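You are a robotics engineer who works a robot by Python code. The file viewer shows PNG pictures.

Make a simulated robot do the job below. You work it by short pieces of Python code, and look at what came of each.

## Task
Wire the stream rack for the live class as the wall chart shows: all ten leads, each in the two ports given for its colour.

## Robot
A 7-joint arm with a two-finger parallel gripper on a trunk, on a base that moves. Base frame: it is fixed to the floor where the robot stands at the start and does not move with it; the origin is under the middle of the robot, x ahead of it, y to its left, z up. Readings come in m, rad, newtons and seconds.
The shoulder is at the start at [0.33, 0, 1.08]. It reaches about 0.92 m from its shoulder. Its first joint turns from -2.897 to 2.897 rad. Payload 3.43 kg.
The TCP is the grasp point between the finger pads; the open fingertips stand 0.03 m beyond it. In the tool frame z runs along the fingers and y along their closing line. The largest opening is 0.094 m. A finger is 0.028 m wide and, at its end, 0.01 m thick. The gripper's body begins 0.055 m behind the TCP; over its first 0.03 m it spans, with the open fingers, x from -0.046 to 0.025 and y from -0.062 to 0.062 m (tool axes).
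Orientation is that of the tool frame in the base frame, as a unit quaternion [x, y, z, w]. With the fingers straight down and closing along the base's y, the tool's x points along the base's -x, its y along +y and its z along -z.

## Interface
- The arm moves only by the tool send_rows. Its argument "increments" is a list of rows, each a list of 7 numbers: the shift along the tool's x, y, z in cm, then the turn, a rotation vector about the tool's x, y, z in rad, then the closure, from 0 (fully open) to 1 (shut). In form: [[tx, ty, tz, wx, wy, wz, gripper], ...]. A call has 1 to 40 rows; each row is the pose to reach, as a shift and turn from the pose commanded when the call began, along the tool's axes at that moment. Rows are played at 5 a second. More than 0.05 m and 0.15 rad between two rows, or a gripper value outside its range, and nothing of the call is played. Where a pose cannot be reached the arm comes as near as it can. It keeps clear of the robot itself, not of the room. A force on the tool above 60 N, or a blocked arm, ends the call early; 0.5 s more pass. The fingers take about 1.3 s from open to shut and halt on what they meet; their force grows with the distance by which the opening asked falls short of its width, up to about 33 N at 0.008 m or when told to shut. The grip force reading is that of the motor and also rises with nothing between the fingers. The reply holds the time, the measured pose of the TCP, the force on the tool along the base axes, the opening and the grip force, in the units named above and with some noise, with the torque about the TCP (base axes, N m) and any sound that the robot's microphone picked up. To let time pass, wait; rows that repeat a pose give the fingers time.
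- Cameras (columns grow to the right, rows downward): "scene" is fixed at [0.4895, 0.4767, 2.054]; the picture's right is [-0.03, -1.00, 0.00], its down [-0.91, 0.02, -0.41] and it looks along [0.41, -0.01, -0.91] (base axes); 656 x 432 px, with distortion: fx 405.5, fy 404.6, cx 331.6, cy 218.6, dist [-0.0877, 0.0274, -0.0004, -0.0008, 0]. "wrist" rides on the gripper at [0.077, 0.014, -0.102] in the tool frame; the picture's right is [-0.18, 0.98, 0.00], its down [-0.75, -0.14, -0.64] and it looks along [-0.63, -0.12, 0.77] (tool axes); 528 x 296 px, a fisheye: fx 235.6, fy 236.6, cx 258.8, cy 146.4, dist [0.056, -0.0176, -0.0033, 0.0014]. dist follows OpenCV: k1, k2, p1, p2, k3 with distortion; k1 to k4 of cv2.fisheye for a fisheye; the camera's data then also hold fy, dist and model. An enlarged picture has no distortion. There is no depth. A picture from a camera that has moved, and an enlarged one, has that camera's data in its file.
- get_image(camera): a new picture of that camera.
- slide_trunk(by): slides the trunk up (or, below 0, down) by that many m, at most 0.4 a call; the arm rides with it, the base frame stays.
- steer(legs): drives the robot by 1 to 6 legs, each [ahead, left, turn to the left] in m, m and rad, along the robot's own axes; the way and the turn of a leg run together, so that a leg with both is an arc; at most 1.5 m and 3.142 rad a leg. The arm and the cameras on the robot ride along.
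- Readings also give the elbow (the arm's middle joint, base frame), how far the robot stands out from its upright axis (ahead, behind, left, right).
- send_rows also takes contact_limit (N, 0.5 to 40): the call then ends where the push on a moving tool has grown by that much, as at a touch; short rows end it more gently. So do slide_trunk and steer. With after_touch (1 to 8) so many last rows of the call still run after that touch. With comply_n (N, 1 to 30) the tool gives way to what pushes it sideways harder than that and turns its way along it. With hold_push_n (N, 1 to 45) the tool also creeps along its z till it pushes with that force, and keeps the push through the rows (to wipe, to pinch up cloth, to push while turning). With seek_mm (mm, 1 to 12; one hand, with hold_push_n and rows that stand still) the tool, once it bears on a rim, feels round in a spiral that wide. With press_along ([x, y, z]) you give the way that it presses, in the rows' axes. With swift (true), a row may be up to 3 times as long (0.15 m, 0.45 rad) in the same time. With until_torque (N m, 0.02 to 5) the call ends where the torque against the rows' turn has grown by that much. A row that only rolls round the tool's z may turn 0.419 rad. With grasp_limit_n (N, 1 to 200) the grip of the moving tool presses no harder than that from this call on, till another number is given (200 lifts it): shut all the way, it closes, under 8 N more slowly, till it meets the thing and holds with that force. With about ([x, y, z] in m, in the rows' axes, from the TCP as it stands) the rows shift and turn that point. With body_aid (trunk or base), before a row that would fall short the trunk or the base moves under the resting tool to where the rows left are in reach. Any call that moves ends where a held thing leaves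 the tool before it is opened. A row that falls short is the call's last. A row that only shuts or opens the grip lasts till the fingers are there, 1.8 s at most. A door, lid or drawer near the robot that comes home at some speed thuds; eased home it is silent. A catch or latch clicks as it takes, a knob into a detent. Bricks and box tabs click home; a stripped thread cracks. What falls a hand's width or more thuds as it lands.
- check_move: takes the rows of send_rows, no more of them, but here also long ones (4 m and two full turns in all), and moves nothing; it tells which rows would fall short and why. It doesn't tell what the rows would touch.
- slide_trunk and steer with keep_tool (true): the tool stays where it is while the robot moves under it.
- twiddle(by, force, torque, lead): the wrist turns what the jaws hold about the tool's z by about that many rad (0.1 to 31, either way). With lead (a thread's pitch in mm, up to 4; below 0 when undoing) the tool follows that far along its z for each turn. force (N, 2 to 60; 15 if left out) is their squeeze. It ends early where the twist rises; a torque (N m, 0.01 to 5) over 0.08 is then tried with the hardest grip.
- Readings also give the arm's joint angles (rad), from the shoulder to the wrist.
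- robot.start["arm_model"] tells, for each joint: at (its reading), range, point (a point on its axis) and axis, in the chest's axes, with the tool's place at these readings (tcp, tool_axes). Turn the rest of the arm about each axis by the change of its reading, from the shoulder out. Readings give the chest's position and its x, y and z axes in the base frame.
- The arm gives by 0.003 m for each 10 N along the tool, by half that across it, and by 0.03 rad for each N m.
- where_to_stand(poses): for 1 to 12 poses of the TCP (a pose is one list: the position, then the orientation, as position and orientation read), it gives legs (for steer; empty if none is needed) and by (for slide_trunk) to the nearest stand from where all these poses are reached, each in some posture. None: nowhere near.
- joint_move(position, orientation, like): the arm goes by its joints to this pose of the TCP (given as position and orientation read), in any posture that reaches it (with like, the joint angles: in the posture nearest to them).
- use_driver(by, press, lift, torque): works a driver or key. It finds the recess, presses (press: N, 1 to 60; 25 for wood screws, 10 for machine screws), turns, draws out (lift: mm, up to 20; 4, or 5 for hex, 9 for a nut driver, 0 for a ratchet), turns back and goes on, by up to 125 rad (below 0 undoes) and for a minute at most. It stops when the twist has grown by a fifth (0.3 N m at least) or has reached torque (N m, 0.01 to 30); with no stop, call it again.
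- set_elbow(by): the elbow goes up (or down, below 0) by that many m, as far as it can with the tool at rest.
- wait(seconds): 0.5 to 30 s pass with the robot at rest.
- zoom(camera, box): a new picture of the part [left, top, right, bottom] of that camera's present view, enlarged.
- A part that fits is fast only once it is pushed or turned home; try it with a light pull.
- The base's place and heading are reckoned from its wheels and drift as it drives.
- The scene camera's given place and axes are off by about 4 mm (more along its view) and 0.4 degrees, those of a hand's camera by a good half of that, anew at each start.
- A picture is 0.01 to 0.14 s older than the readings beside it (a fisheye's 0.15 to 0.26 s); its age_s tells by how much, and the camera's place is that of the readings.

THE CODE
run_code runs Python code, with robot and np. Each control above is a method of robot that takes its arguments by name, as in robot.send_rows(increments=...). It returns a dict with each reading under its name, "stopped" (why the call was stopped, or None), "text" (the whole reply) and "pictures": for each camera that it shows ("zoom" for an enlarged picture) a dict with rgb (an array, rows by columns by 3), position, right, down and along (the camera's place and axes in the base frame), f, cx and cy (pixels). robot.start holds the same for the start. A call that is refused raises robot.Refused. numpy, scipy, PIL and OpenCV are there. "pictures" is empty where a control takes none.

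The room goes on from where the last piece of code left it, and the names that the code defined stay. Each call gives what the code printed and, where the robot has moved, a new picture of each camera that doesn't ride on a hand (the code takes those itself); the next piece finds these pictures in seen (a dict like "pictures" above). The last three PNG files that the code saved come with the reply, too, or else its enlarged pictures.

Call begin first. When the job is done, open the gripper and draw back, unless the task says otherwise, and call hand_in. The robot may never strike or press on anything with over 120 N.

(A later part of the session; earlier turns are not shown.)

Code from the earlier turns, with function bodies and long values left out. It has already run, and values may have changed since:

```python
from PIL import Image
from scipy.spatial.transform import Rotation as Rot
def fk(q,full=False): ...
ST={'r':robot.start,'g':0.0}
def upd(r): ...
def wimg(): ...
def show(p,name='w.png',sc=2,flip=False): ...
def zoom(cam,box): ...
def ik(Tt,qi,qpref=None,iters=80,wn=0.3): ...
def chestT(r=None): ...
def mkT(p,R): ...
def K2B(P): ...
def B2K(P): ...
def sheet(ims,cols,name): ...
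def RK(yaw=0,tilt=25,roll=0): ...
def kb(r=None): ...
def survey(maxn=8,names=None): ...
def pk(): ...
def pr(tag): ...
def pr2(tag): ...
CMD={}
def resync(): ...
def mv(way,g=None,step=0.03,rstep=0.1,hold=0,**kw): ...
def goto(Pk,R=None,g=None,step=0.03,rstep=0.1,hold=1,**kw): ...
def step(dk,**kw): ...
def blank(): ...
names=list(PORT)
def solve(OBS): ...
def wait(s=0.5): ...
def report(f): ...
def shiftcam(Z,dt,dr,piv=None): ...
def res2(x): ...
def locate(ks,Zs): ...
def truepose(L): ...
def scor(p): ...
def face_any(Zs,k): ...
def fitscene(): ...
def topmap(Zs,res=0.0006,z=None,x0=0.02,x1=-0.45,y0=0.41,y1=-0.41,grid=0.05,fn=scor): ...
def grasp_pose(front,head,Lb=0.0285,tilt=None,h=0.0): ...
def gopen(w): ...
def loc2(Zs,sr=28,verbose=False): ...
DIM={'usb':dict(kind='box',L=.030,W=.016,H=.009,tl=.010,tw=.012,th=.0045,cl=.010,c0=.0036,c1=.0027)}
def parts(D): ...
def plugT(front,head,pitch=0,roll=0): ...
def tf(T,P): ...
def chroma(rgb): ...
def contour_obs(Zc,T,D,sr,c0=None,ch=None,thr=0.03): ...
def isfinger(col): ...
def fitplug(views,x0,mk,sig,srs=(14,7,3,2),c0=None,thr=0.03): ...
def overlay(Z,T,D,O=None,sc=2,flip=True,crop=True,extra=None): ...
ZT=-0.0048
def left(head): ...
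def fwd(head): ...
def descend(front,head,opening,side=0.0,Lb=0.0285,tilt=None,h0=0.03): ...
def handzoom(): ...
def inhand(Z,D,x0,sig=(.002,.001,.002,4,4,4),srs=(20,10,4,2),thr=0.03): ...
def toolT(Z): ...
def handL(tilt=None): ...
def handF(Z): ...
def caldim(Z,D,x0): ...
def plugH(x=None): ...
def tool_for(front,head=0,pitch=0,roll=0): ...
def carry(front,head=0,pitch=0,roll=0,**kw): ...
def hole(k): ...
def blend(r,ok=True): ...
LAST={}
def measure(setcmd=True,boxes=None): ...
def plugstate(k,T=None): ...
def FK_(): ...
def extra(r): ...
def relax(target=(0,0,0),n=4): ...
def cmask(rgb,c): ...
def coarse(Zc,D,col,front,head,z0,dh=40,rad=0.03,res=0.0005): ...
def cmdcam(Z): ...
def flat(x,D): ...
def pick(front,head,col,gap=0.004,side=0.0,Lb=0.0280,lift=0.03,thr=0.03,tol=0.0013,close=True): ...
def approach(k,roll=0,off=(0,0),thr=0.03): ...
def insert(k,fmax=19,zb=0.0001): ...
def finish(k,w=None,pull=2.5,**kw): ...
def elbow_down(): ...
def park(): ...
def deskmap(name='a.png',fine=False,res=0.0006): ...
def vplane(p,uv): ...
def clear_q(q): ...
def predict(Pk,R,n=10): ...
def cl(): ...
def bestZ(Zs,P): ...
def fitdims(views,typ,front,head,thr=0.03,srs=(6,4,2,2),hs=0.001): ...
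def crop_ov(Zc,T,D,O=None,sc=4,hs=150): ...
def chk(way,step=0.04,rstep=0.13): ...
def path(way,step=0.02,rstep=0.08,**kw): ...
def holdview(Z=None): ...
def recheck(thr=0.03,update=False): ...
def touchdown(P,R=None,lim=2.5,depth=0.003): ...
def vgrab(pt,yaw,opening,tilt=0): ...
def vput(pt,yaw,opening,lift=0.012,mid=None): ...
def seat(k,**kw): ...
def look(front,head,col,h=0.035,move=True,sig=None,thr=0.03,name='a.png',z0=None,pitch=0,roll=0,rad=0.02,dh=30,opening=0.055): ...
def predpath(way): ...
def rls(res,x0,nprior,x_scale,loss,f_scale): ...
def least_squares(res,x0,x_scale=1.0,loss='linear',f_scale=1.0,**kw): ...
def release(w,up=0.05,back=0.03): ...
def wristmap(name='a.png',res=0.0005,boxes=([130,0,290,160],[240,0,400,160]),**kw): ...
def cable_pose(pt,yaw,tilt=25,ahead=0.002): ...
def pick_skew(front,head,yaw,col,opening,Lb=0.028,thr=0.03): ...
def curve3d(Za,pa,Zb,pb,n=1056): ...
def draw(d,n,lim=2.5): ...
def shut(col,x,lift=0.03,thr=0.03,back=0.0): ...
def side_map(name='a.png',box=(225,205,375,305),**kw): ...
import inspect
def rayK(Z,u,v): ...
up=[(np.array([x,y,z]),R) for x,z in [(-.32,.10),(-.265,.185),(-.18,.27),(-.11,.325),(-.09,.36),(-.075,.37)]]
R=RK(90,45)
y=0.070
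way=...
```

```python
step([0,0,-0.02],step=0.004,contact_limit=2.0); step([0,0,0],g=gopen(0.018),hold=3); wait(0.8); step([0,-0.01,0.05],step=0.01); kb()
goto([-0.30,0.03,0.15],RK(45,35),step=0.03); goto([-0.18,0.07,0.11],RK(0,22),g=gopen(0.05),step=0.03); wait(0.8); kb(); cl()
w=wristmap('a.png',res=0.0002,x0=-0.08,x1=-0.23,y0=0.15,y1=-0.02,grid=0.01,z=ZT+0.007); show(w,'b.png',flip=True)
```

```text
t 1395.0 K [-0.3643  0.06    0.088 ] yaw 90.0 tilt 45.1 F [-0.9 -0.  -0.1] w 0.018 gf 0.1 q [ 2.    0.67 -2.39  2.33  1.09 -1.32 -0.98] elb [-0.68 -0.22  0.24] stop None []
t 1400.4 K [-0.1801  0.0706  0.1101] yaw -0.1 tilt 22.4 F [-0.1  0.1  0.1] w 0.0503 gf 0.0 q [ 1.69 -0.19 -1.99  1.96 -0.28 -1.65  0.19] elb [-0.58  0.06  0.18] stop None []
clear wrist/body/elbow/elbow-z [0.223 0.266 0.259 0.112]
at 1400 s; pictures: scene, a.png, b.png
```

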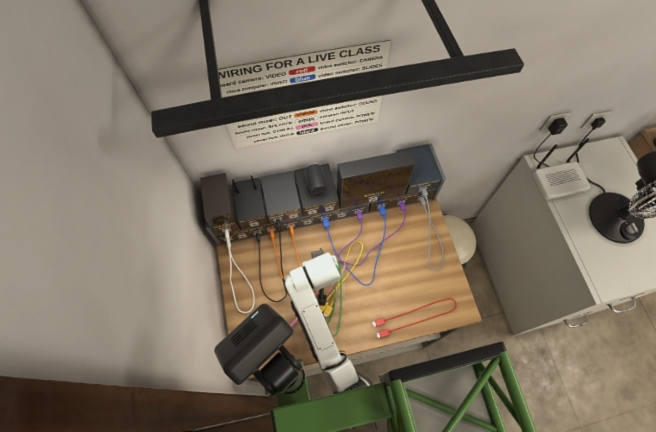

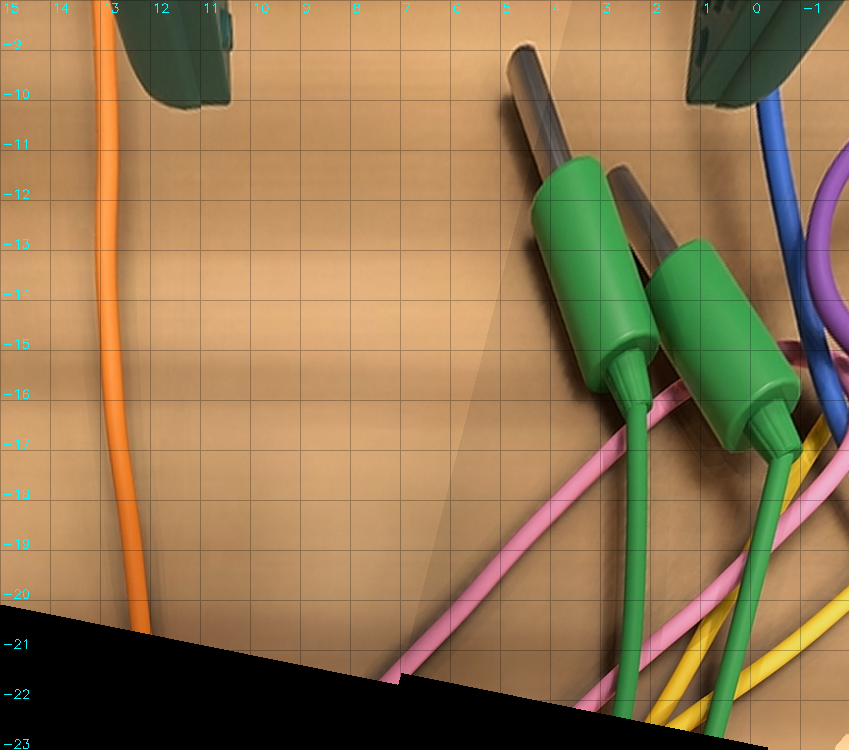

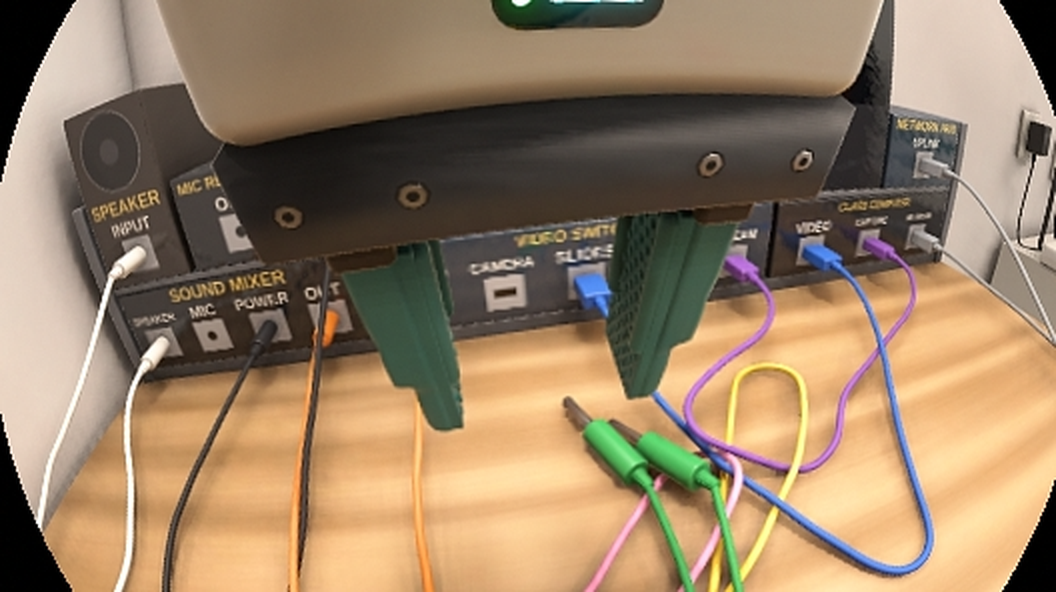

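```python
xl=look([-0.117,0.037],19,'green',opening=0.03,rad=0.006,dh=10,h=0.045); fr,hd=flat(xl,DIM['big']); print(fr,hd)
```

```text
look score 0.86 front [-0.1173  0.0373] z-flat 0.1 mm head/pitch/roll [17.6 -6.3  0. ] (161, 0.89, 0.53)
[-0.1172  0.0373] 17.606461696857263
at 1402 s; pictures: scene, a.png
```

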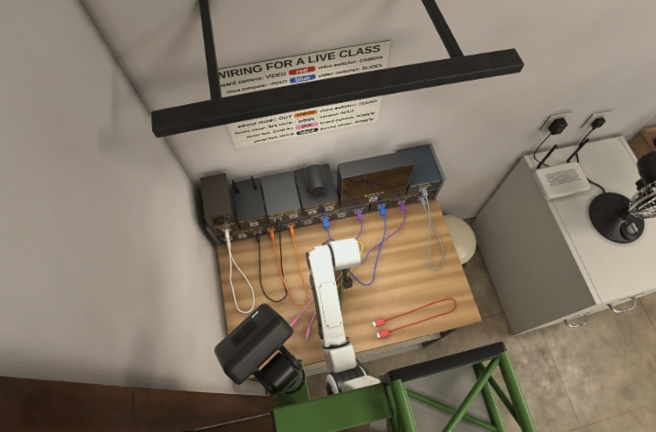

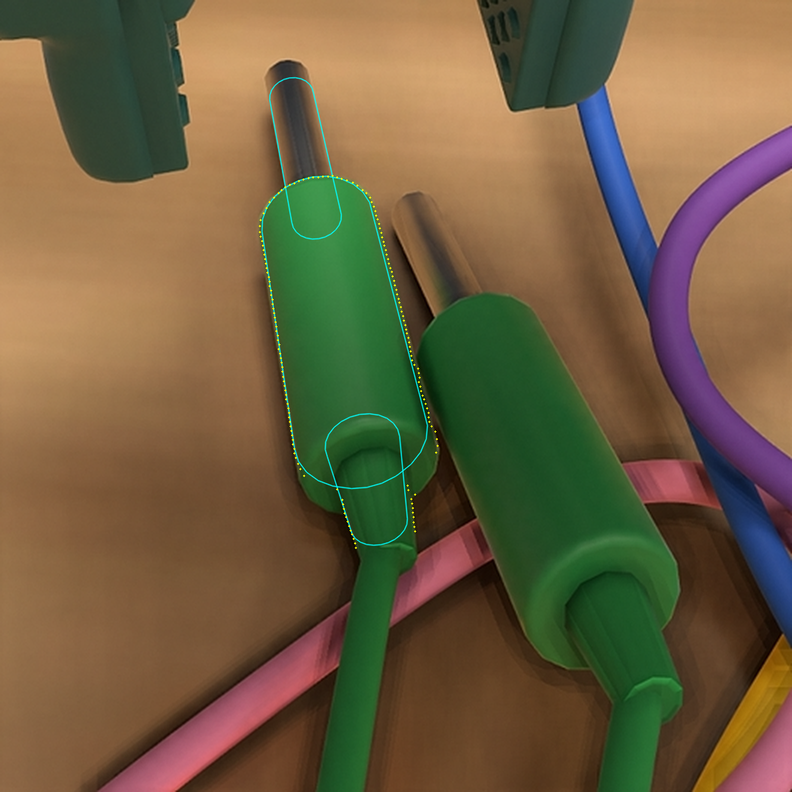

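```python
P,R=grasp_pose([-0.1172,0.0373],18,Lb=-0.009,tilt=14)
goto(P+[0,0,0.03],R,g=gopen(0.014),hold=3); touchdown(P,R); kb(); dz=pk()-P; print(dz.round(4)); wait(0.5); show(zoom('wrist',[190,10,330,150]),'a.png',sc=1,flip=True)
if dz[2]<0.002:
    step([0,0,0],g=1.0,hold=3); wait(0.7); kb(); z=B2K(CMD['p'])[2]
    path([(B2K(CMD['p'])+[0.002,0.006,0.008],R),(np.array([-0.062,0.083,z+0.010]),RK(8,14))],step=0.006); wait(0.5); kb(); show(wimg(),'b.png',flip=True)
```

```text
t 1407.1 K [-0.1029  0.0411  0.0273] yaw 17.8 tilt 14.0 F [-0.6  0.1  1.1] w 0.0139 gf 0.1 q [ 2.24 -0.48 -2.15  1.44 -0.3  -1.48 -0.41] elb [-0.47  0.11  0.23] stop None []
[-0.0003 -0.0009 -0.0004]
t 1409.7 K [-0.1019  0.0415  0.0269] yaw 17.8 tilt 14.1 F [0.2 0.3 1.3] w 0.0047 gf 33.3 q [ 2.24 -0.48 -2.15  1.44 -0.3  -1.48 -0.41] elb [-0.47  0.11  0.23] stop None []
t 1413.2 K [-0.0618  0.0832  0.0387] yaw 8.4 tilt 13.6 F [-0.1  0.1 -0.4] w 0.0047 gf 33.5 q [ 2.28 -0.64 -2.14  1.24 -0.48 -1.38 -0.21] elb [-0.44  0.14  0.26] stop None []
at 1413 s; pictures: scene, a.png, b.png
```

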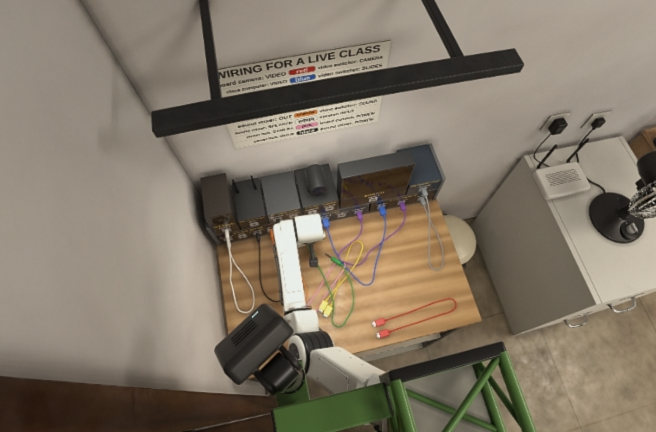

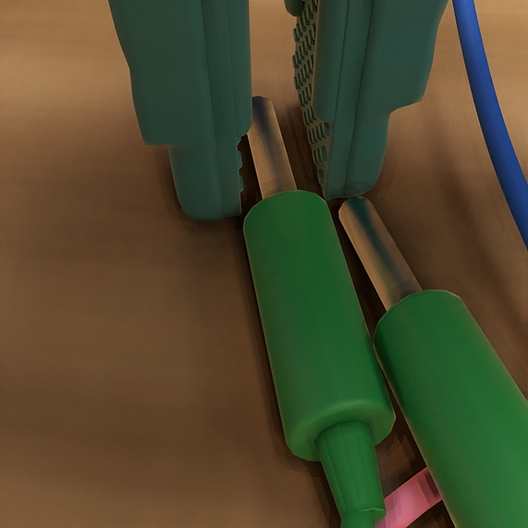

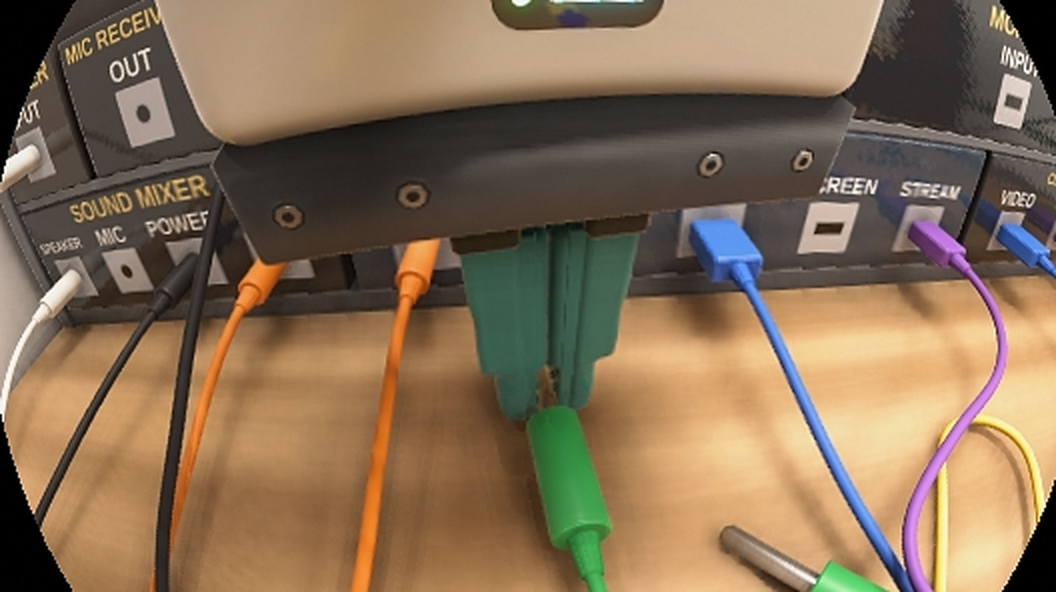

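```python
goto([-0.062,0.083,z-0.003],step=0.002,contact_limit=2.5,hold=0); wait(0.5); kb(); step([0,0,0],g=gopen(0.014),hold=3); wait(1.2); step([-0.01,0,0.04],step=0.01); goto([-0.15,0.06,0.13],RK(0,22),step=0.02); kb()
print(robot.start['arm_model'])
```

```text
t 1415.6 K [-0.0628  0.0841  0.0285] yaw 8.4 tilt 13.6 F [-0.1 -0.3  1.4] w 0.0047 gf 33.1 q [ 2.28 -0.64 -2.14  1.21 -0.48 -1.35 -0.2 ] elb [-0.44  0.14  0.26] stop None []
t 1421.4 K [-0.1497  0.0583  0.1306] yaw -0.0 tilt 22.3 F [-0.6 -0.9 -0.9] w 0.0138 gf 0.0 q [ 1.84 -0.47 -1.9   1.88 -0.44 -1.61 -0.11] elb [-0.53  0.14  0.22] stop None []
{'at': [-2.50647, 1.45438, 1.1308, 1.56469, -1.43955, -2.00695, 0.99571], 'range': [[-2.86234, 2.86234], [-1.15192, 2.16421], [-2.56563, 2.56563], [0.03491, 2.56563], [-2.86234, 2.86234], [-2.00713, 2.00713], [-3.00197, 3.00197]], 'point': [[0.0, -0.0002, 0.1002], [0.0, -0.0002, 0.0002], [-0.089, 0.0654, -0.0127], [-0.278, 0.2469, -0.0269], [-0.2563, 0.349, 0.0131], [-0.092, 0.4842, 0.1076], [-0.092, 0.4842, 0.0376]], 'axis': [[0.0, 0.0002, -1.0], [0.5933, 0.805, 0.0001], [-0.7996, 0.5893, -0.116], [0.3373, 0.2807, -0.8986], [0.492, 0.7612, 0.4225], [0.8399, -0.5428, 0.0], [0.0, 0.0, -1.0]], 'slides': [False, False, False, False, False, False, False], 'tcp': [-0.092, 0.4842, -0.0974], 'tool_axes': [[-1.0, -0.0013, 0.0], [-0.0013, 1.0, 0.0], [0.0, 0.0, -1.0]]}
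at 1421 s; pictures: scene
```

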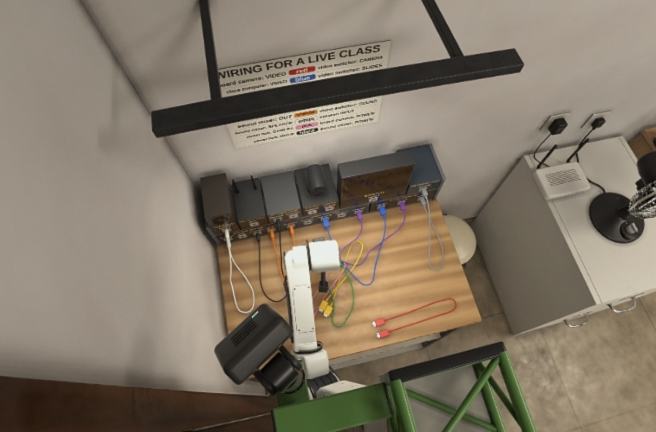

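```python
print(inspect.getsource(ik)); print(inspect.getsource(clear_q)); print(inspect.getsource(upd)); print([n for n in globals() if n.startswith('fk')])
goto([-0.20,0.03,0.17],RK(0,25),step=0.02); kb()
q0=np.array(ST['r']['joint angles']); Ci=np.linalg.inv(chestT()); Pt=np.array([-0.17,0.06,0.17]); Rt=RK(0,25)
q1,e=ik(Ci@mkT(K2B(Pt),Rt),np.array([0.6,0.3,-1.15,2.05,0.0,-1.7,0.5]),iters=50); print(q1.round(2),e)
```

```text
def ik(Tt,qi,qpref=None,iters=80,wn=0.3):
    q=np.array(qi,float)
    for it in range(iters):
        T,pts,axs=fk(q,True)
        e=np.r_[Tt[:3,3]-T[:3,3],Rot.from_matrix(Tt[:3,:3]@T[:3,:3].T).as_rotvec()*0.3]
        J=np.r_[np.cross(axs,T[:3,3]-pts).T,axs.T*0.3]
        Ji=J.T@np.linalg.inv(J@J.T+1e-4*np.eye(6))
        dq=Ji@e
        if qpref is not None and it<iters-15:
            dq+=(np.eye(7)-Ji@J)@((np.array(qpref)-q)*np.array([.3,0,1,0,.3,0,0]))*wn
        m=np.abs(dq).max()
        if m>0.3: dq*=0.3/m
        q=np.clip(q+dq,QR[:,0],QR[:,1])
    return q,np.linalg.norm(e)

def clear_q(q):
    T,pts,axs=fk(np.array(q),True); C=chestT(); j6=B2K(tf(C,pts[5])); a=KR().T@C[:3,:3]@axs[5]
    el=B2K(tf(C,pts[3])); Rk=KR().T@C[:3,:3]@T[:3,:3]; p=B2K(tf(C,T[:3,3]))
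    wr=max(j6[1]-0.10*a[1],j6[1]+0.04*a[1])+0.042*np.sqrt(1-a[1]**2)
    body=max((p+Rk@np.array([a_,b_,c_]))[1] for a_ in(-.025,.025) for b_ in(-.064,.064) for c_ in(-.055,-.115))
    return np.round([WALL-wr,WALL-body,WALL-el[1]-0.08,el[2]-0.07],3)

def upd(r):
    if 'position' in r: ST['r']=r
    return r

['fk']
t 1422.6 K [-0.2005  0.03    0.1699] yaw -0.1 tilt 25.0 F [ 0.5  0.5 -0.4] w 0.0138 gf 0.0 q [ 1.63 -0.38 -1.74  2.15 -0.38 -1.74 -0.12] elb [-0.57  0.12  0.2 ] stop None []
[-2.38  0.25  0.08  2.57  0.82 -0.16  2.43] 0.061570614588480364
at 1423 s; pictures: scene
```

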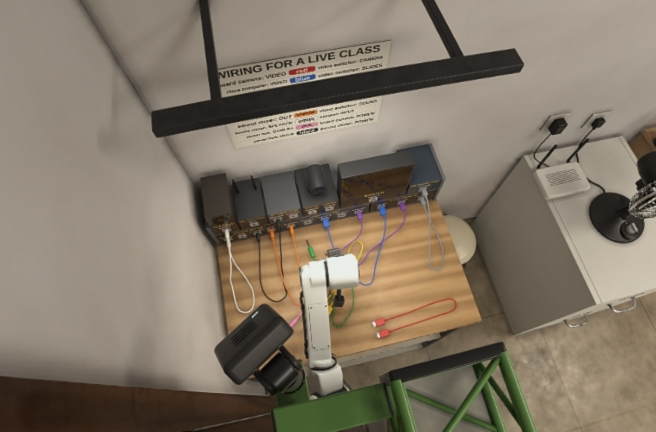

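```python
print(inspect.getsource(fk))
import re,types
used=set()
for n,f in list(globals().items()):
    if isinstance(f,types.FunctionType):
        def names(c):
            s=set(i.argval for i in __import__('dis').get_instructions(c) if i.opname=='LOAD_GLOBAL')
            for k in c.co_consts:
                if isinstance(k,types.CodeType): s|=names(k)
            return s
        used|=names(f.__code__)
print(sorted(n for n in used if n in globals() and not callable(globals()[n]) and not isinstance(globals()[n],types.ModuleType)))
```

```text
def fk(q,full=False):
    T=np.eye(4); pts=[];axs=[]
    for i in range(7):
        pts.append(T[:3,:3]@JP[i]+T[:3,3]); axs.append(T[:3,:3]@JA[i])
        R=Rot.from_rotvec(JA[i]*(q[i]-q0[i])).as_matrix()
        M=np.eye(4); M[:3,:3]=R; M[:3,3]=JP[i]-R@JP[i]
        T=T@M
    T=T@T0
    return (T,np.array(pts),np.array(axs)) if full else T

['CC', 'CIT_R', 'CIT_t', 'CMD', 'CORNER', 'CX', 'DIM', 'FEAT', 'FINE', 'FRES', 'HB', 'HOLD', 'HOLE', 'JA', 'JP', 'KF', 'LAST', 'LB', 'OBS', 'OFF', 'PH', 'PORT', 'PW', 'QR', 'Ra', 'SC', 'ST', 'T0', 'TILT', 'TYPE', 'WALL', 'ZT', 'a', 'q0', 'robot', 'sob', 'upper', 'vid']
at 1423 s; pictures: none, as the robot has not moved
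```

```python
q0=np.array(robot.start['arm_model']['at'])
qa=np.array(ST['r']['joint angles']); print(B2K((chestT()@fk(qa))[:3,3]),pk())
Ci=np.linalg.inv(chestT()); Pt=np.array([-0.17,0.06,0.17]); Rt=RK(0,25)
qb,e=ik(Ci@mkT(K2B(Pt),Rt),np.array([0.55,0.33,-1.15,2.05,0.0,-1.7,0.6]),iters=50); print(qb.round(2),e)
for t in np.linspace(0,1,7):
    qq=qa+(qb-qa)*t; Tq,pts_,_=fk(qq,True); print(B2K((chestT()@Tq)[:3,3]).round(3),'elbow',B2K(tf(chestT(),pts_[3])).round(2),clear_q(qq))
print(ST['r'].keys())
```

```text
[-0.2014  0.0309  0.1699] [-0.2005  0.03    0.1699]
[ 0.66  0.2  -1.16  2.11 -0.03 -1.81  0.51] 4.2551525035867565e-16
[-0.201  0.031  0.17 ] elbow [-0.57  0.12  0.2 ] [0.266 0.305 0.199 0.132]
[-0.216  0.035  0.147] elbow [-0.59  0.09  0.19] [0.265 0.301 0.23  0.119]
[-0.223  0.035  0.133] elbow [-0.6   0.06  0.18] [0.26  0.3   0.264 0.11 ]
[-0.22   0.033  0.129] elbow [-0.59  0.02  0.17] [0.257 0.3   0.297 0.105]
[-0.209  0.035  0.134] elbow [-0.58 -0.01  0.17] [0.252 0.298 0.327 0.104]
[-0.192  0.043  0.147] elbow [-0.56 -0.03  0.18] [0.245 0.291 0.35  0.107]
[-0.17  0.06  0.17] elbow [-0.53 -0.04  0.18] [0.232 0.276 0.365 0.114]
dict_keys(['stopped', 'text', 'clock', 'position', 'orientation', 'contact_force', 'moment', 'gripper_width', 'grasp_force', 'joint angles', 'elbow', "joints allow a turn about the tool's z of", 'trunk travel left (down, up)', 'robot x, y, heading', 'stands out', 'chest position', 'chest axes', 'pictures'])
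at 1423 s; pictures: none, as the robot has not moved
```

```python
def jmove(Pk,R,like):
    r=upd(robot.joint_move(position=[float(v) for v in K2B(Pk)],orientation=[float(v) for v in Rot.from_matrix(R).as_quat()],like=[float(v) for v in like]))
    CMD['p'],CMD['R'],CMD['n']=K2B(Pk),R,1; wait(0.5); kb(); return r
jmove(Pt,Rt,qb); cl()
goto([-0.14,0.07,0.12],RK(5,22),step=0.02)
xl=look([-0.077,0.081],8,'green',opening=0.04,rad=0.02,dh=30,h=0.045); fr,hd=flat(xl,DIM['big']); print(fr,hd); show(wimg(),'b.png',flip=True)
```

```text
t 1425.8 K [-0.1686  0.0593  0.1693] yaw 0.3 tilt 25.0 F [ 0.2  0.1 -0.3] w 0.0138 gf 0.1 q [ 0.61  0.18 -1.1   2.11 -0.04 -1.81  0.49] elb [-0.53 -0.04  0.18] stop None []
clear wrist/body/elbow/elbow-z [0.232 0.276 0.36  0.113]
look score 0.91 front [-0.0788  0.0803] z-flat 0.1 mm head/pitch/roll [ 8.5 -4.9  0. ] (155, 0.65, 0.52)
[-0.0787  0.0803] 8.454759038757011
at 1428 s; pictures: scene, a.png, b.png
```

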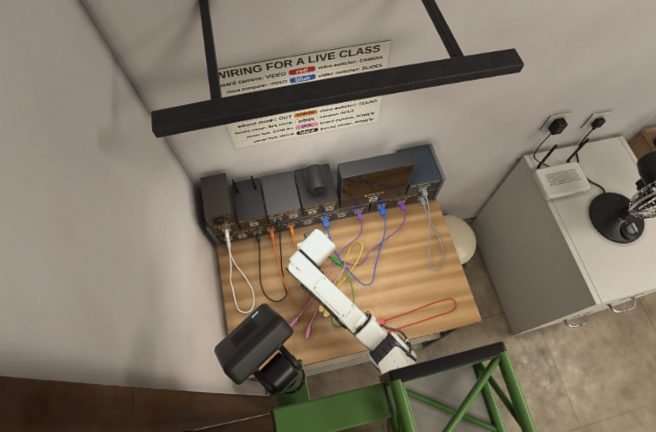

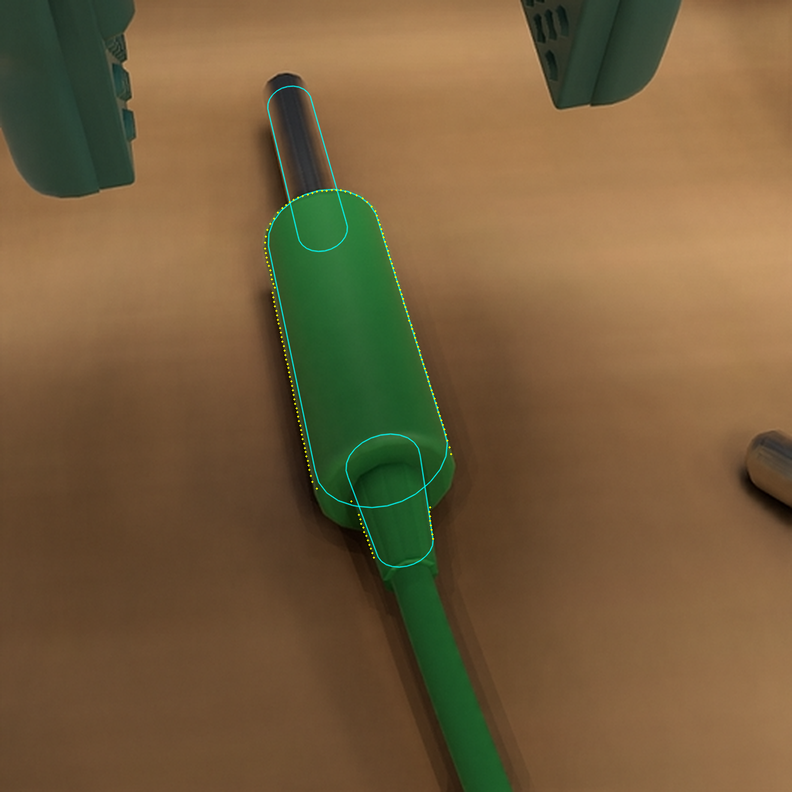

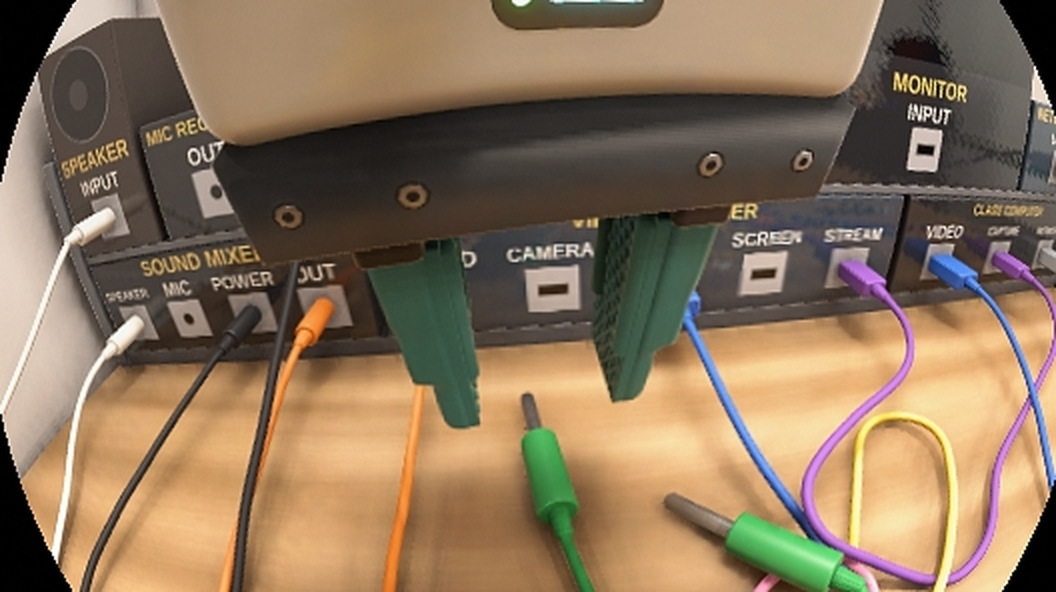

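```python
Dg=DIM['big']; Zc=LAST['look']
def mkg(x,i):
    d=dict(Dg); d.update(L=x[3],W=x[4],H=x[4],cl=x[5],c0=x[6],c1=x[7],b=x[8])
    return plugT([x[0],x[1],ZT+x[4]/2],x[2]),d
xg=np.array([-0.0787,0.0803,8.5,0.0385,0.015,0.010,0.0039,0.0028,0.0008])
for srs in [(14,10),(6,3,2)]:
    xg,O,qg=fitplug([Zc],xg,mkg,np.array([.003,.003,3,.003,.001,.0003,.0005,.0005,.0005]),srs)
print((xg[:2]),xg[2],(xg[3:]*1000).round(2),qg)
Image.fromarray(overlay(Zc,*mkg(xg,0),O[0],crop=False)).resize((792,792),Image.LANCZOS).save('a.png')
```

```text
[-0.0789  0.0806] 9.17892669331566 [36.98 14.79  9.99  3.86  2.64  0.95] (188, 0.15, 0.92)
at 1428 s; pictures: a.png
```

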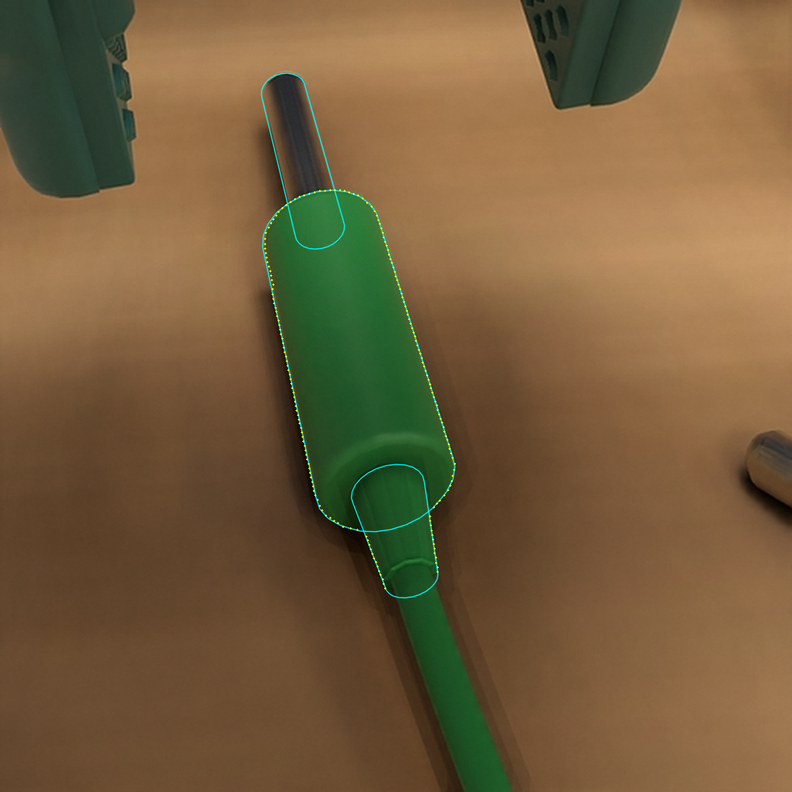

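```python
DIM['big'].update(L=0.0368,W=0.0148,H=0.0148,b=0.00095,c1=0.00275)
pick(xg[:2],xg[2],'green',gap=0.004,Lb=0.031,close=False)
Zp,xp=LAST['pre']; xc,qc,Dc,imc=caldim(Zp,dict(DIM['big']),[xp[0],xp[1],xp[3]]); print((xc*1000).round(2),qc); Image.fromarray(imc).save('b.png')
```

```text
t 1432.8 K [-0.1068  0.0763  0.0288] yaw 9.2 tilt 21.8 F [-0.4  0.2  1.6] w 0.023 gf 0.1 q [ 0.55  0.28 -1.11  1.61  0.1  -1.38  0.42] elb [-0.5  -0.05  0.19] stop None []
above touch height by [0.001  0.0004 0.0005]
astride [31.5 -0.5  7.4] [-0.1  0.9 -0. ] (188, 0.67, 0.77)
[  31.19   -0.45 -187.85   36.84   14.9    14.8    10.      3.96    2.71    0.75] (184, 0.18, 0.89)
at 1433 s; pictures: scene, a.png, b.png
```

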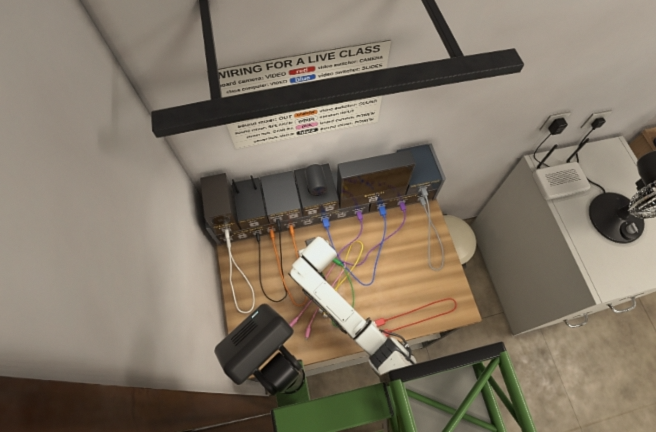

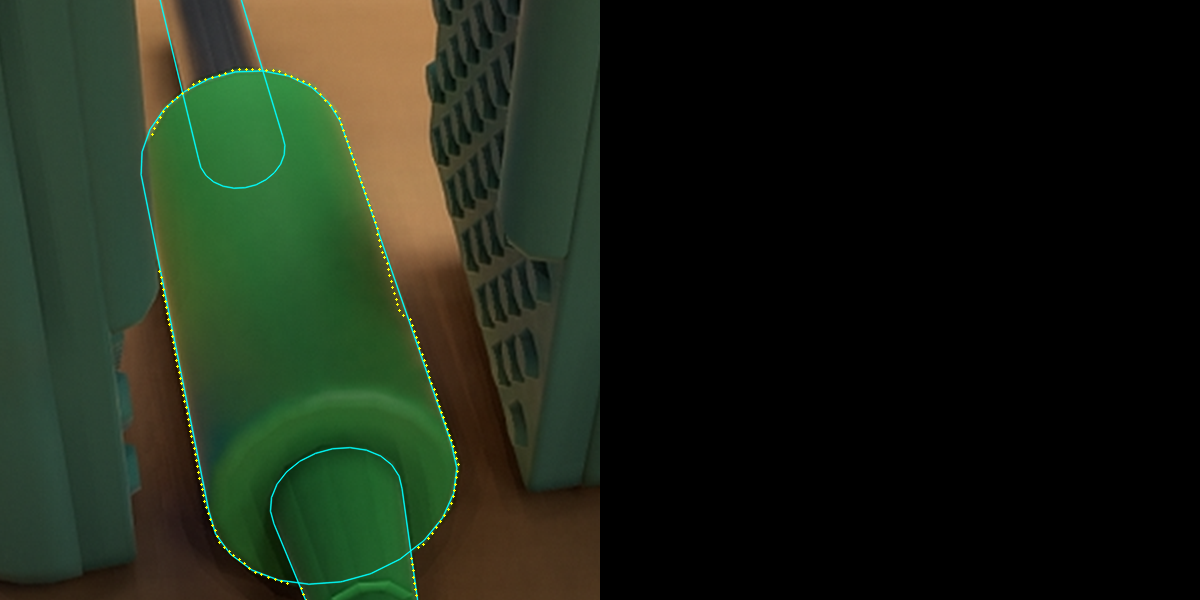

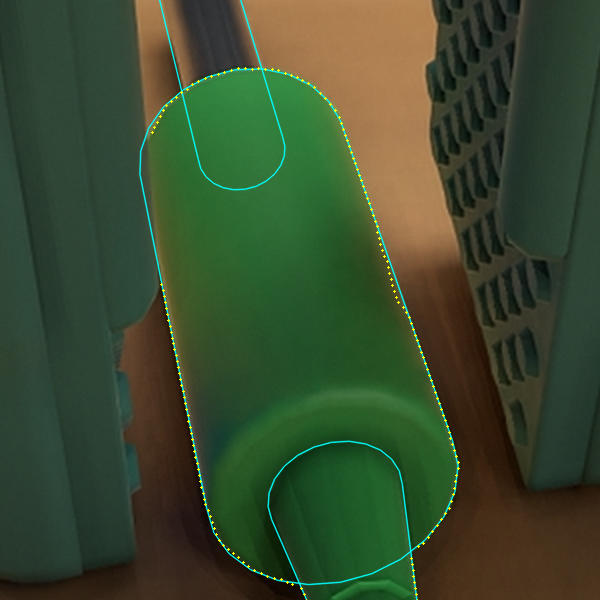

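```python
DIM['big'].update(L=0.0368,W=0.0149,H=0.0149,b=0.00078,c0=0.00396,c1=0.00275)
xp=np.array([xc[0],xc[1],0.00745,xc[2],0,0]); im=shut('green',xp); Image.fromarray(im).save('a.png')
way=[tool_for([-0.10,0.09,0.08],5,0,3),tool_for([-0.125,0.13,0.115],5,0,10),tool_for([-0.12,0.22,0.115],5,0,16),tool_for([-0.085,0.278,0.10],2,0,16),tool_for([-0.065,0.283,0.04],0,0,16),tool_for([-0.042,0.289,0.029],0,0,16),tool_for([0,0.289,0.029],0,0,16)]
predpath(way); print(chk(way[:-2]))
```

```text
t 1434.8 K [-0.1071  0.0761  0.0288] yaw 9.1 tilt 21.8 F [0.3 0.2 1. ] w 0.0137 gf 32.4 q [ 0.55  0.28 -1.11  1.61  0.1  -1.38  0.42] elb [-0.5  -0.05  0.19] stop None []
t 1436.7 K [-0.1068  0.0767  0.0587] yaw 9.2 tilt 21.8 F [-0.2  0.1 -0.4] w 0.0137 gf 33.1 q [ 0.55  0.29 -1.09  1.69  0.11 -1.47  0.42] elb [-0.5  -0.05  0.19] stop None []
held [31.2 -0.6  7.4] [ 0.3  0.3 -0. ] (101, 0.46, 0.92)
   [-0.129  0.087  0.106] [ 0.54  0.26 -1.07  1.86  0.1  -1.62  0.5 ] 0.0 [0.223 0.253 0.369 0.121]
   [-0.154  0.124  0.14 ] [ 0.51  0.24 -1.06  2.    0.17 -1.69  0.58] 0.0 [0.21  0.224 0.361 0.118]
   [-0.149  0.211  0.14 ] [ 0.33  0.33 -1.07  1.91  0.24 -1.58  0.81] 0.0 [0.149 0.143 0.352 0.119]
   [-0.114  0.271  0.125] [ 0.14  0.48 -1.06  1.68  0.27 -1.46  1.01] 0.0 [0.093 0.081 0.333 0.132]
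   [-0.094  0.277  0.065] [ 0.09  0.5  -1.06  1.46  0.26 -1.26  1.04] 0.0 [0.084 0.073 0.323 0.154]
   [-0.071  0.283  0.054] [ 0.04  0.56 -1.05  1.33  0.3  -1.19  1.05] 0.0 [0.078 0.067 0.314 0.158]
   [-0.029  0.283  0.054] [-0.03  0.67 -1.03  1.15  0.4  -1.1   1.02] 0.0 [0.077 0.067 0.3   0.173]
('every row is in reach', 11)
at 1437 s; pictures: scene, a.png
```

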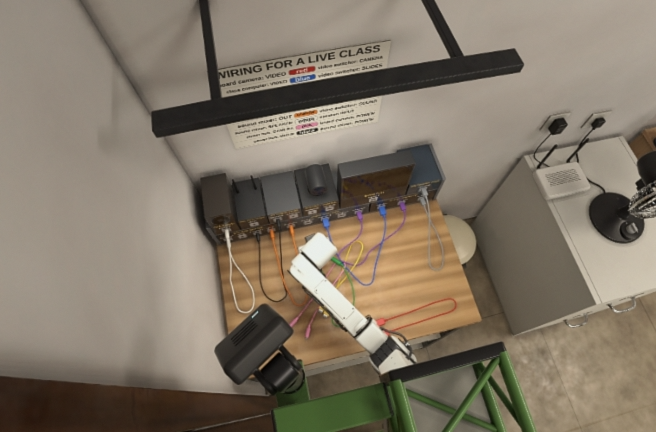

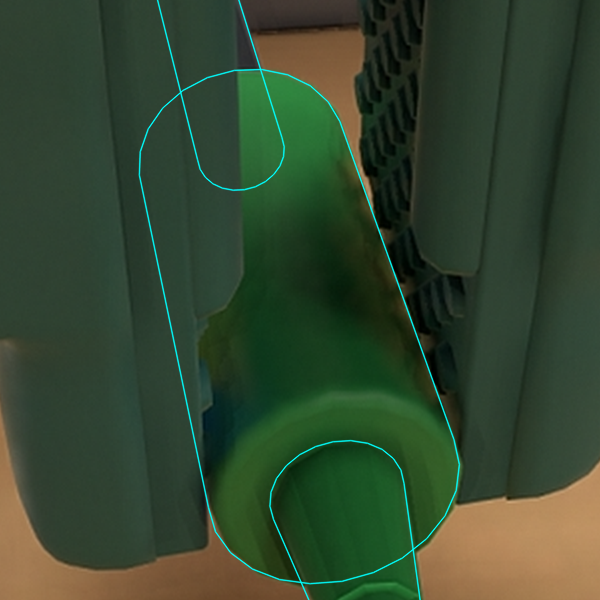

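```python
if path(way[:5],step=0.012): kb(); cl(); approach('mx_mic',roll=16); show(wimg(),'b.png',flip=True)
```

```text
t 1444.6 K [-0.0947  0.2761  0.0632] yaw -0.2 tilt 27.0 F [ 0.2  0.6 -1. ] w 0.0137 gf 33.4 q [ 0.08  0.49 -1.04  1.46  0.25 -1.27  1.04] elb [-0.43 -0.    0.23] stop None []
clear wrist/body/elbow/elbow-z [0.084 0.073 0.322 0.156]
  tip-hole mm [-14.85  -0.34   1.36] gap 42.85 head/pitch/roll [-0.1  0.1 16.2] fix (10, ['mx_mic', 'mx_out', 'mx_spk']) 0.012 F [-0.1  0.3 -0.5]
  in hand [31.2 -0.7  7.4] [ 0.2  0.3 -0. ] (95, 0.38, 0.89)
  tip-hole mm [-3.27 -0.18 -0.51] gap 31.27 head/pitch/roll [-0.   0.1 16.2] fix (9, ['mx_mic', 'mx_out', 'mx_spk']) 0.007 F [-0.  -0.2 -0.3]
  tip-hole mm [-0.9   0.4  -0.05] gap 28.90 head/pitch/roll [-0.  -0.1 15.7] fix (9, ['mx_mic', 'mx_out', 'mx_spk']) 0.012 F [-0.3 -0.1  0.2]
  tip-hole mm [-2.06 -0.19 -0.46] gap 30.06 head/pitch/roll [-0.   0.1 16.2] fix (9, ['mx_mic', 'mx_out', 'mx_spk']) 0.008 F [-0.3 -0.1  0.4]
  tip-hole mm [-1.84 -0.2   0.11] gap 29.84 head/pitch/roll [-0.   0.1 16.2] fix (9, ['mx_mic', 'mx_out', 'mx_spk']) 0.01 F [-0.4  0.3 -0.2]
at 1450 s; pictures: scene, a.png, b.png
```

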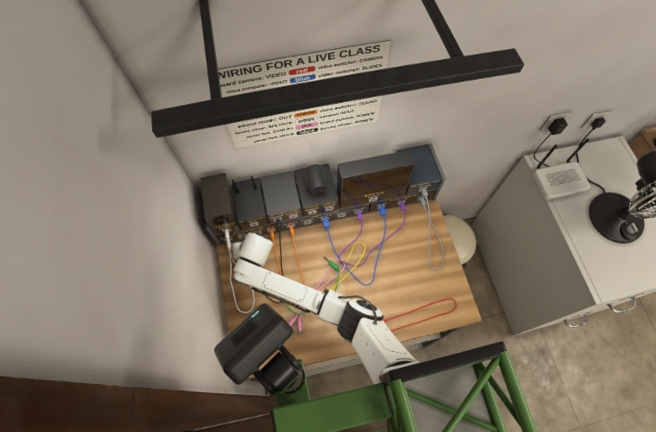

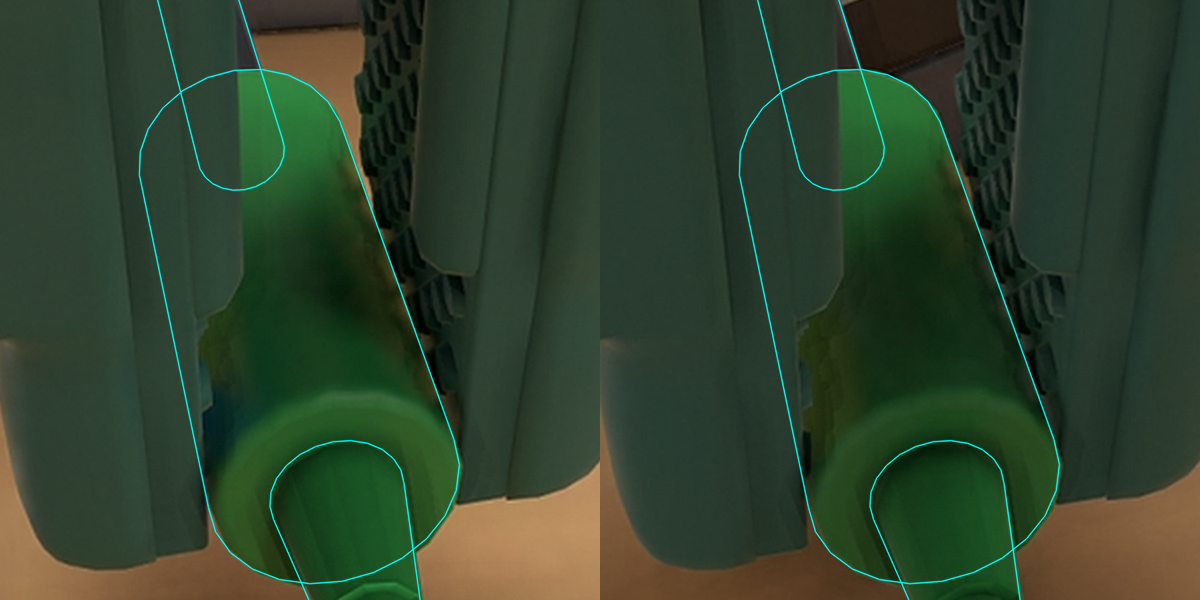

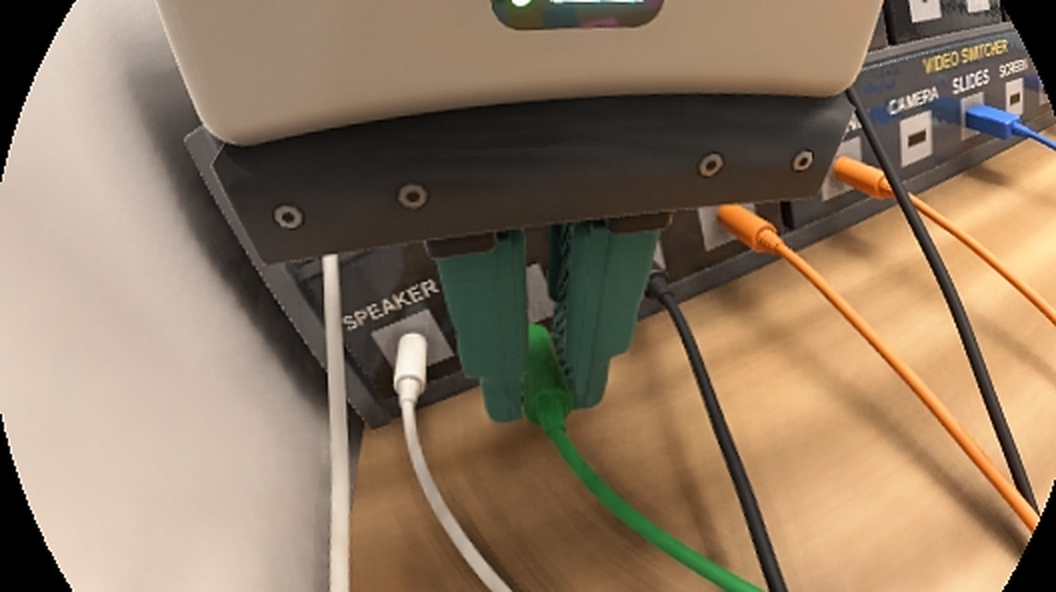

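```python
res=insert('mx_mic'); print(res); cl(); show(wimg(),'c.png',flip=True)
```

```text
tip-hole mm [16.82  0.04  0.09] gap 11.18 head/pitch/roll [ 0.  -0.1 15.6] fix (12, ['mx_mic', 'mx_out', 'mx_pow', 'mx_spk']) 0.023 F [-5.8 -1.6  2.3]
  log [[-0.2, -0.1, -0.3], [-0.3, -0.0, -0.2], [-0.7, 0.3, 0.9], [-0.6, 0.4, 1.2], [-1.4, 0.6, 1.1], [-1.0, 0.5, 1.0], [-2.3, 0.7, 1.7], [-3.0, 0.4, 1.6], [-3.3, -0.8, 1.7], [-2.9, -0.3, 1.7], [-3.0, -1.0, 1.8], [-3.5, -1.2, 2.2], [-5.6, -1.9, 2.7], [-7.9, -1.9, 2.7], [-9.2, -2.1, 3.1], [-11.4, -2.3, 3.1], [-9.3, -0.9, 2.8], [-8.9, -1.0, 2.8], [-9.0, -1.4, 3.2], [-9.2, -1.9, 3.5], [-9.2, -1.3, 4.0], ([-8.7, -1.7, 3.8], ['heard: snap']), [-11.7, -2.0, 4.3], [-15.2, -2.8, 4.6], [-19.9, -2.7, 5.7]]
  tip-hole mm [28.96  0.19 -0.18] gap -0.96 head/pitch/roll [ 0.2 -0.7 15.7] fix (12, ['mx_out', 'mx_pow', 'mx_spk']) 0.006 F [-20.4  -2.7   5.4]
  in hand [31.4 -0.7  7.4] [ 0.1  1.  -0. ] (96, 0.26, 0.94)
(['heard: snap'], np.float64(0.0009613457637724782))
clear wrist/body/elbow/elbow-z [0.077 0.068 0.299 0.2  ]
at 1474 s; pictures: scene, b.png, c.png
```

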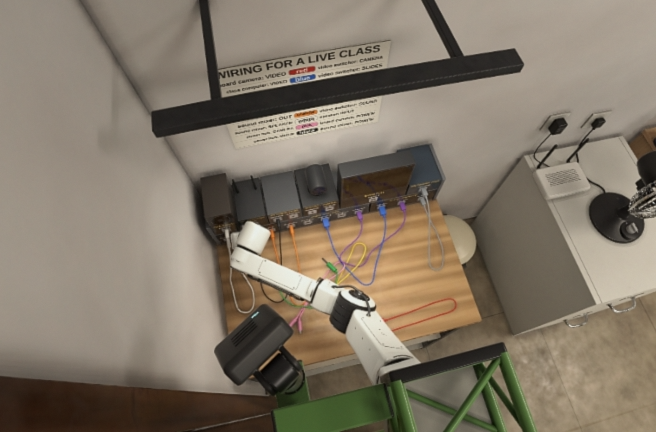

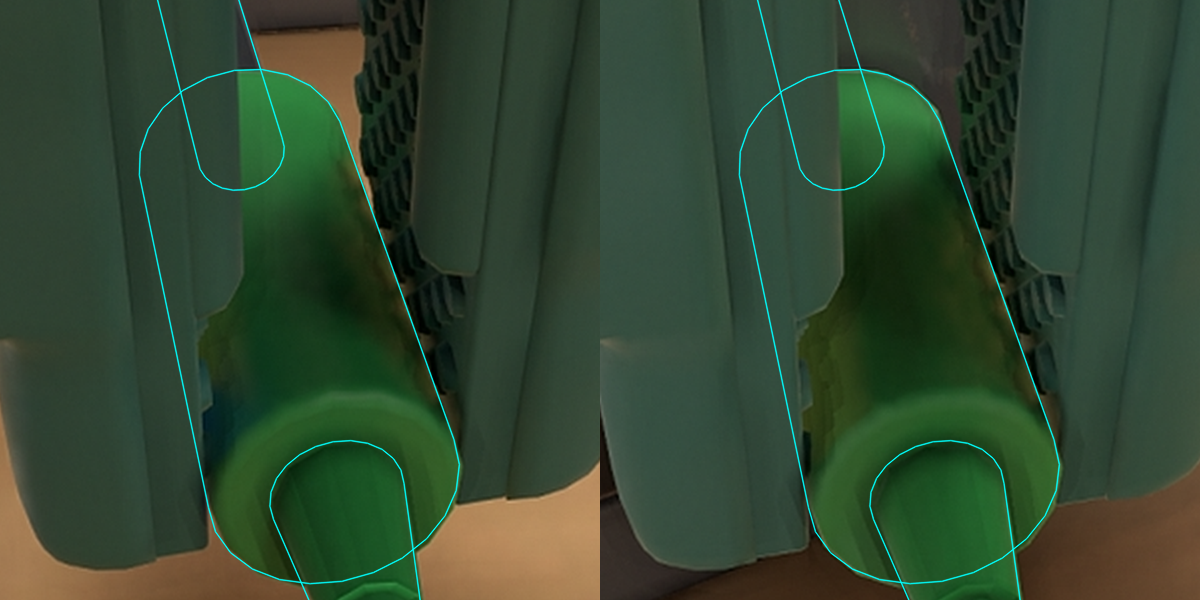

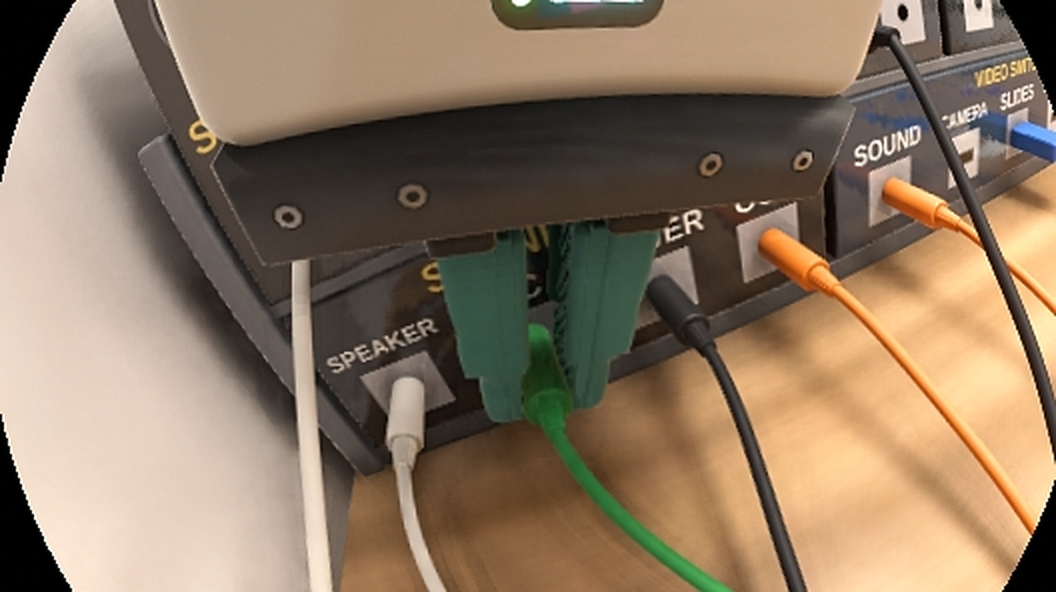

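```python
finish('mx_mic',w=0.023); show(wimg(),'c.png',flip=True)
p=B2K(CMD['p']); goto([-0.12,0.255,0.14],step=0.015); goto([-0.17,0.10,0.15],RK(0,22),step=0.03); park(); deskmap()
```

```text
relaxed [-0.5  0.2  1.2] []
  relaxed [ 2.9  1.1 -1. ] []
  tip-hole mm [28.88  0.09  0.03] gap -0.88 head/pitch/roll [ 0.2 -0.  15.9] fix (12, ['mx_out', 'mx_pow', 'mx_spk']) 0.01 F [ 3.1  0.1 -1. ]
  relaxed [-3.3 -0.3 -0.9] []
t 1489.4 K [-0.0277  0.2829  0.0538] yaw 0.0 tilt 26.5 F [ 0.   0.1 -0.1] w 0.0225 gf 0.1 q [-0.04  0.68 -1.02  1.14  0.41 -1.1   1.01] elb [-0.37  0.02  0.27] stop None []
t 1492.2 K [-0.0567  0.2685  0.1016] yaw 0.0 tilt 26.5 F [ 0.1  0.1 -0.1] w 0.0225 gf 0.0 q [ 0.08  0.61 -1.04  1.44  0.35 -1.31  1.02] elb [-0.39 -0.    0.25] stop None []
at 1500 s; pictures: scene, c.png, a.png
```

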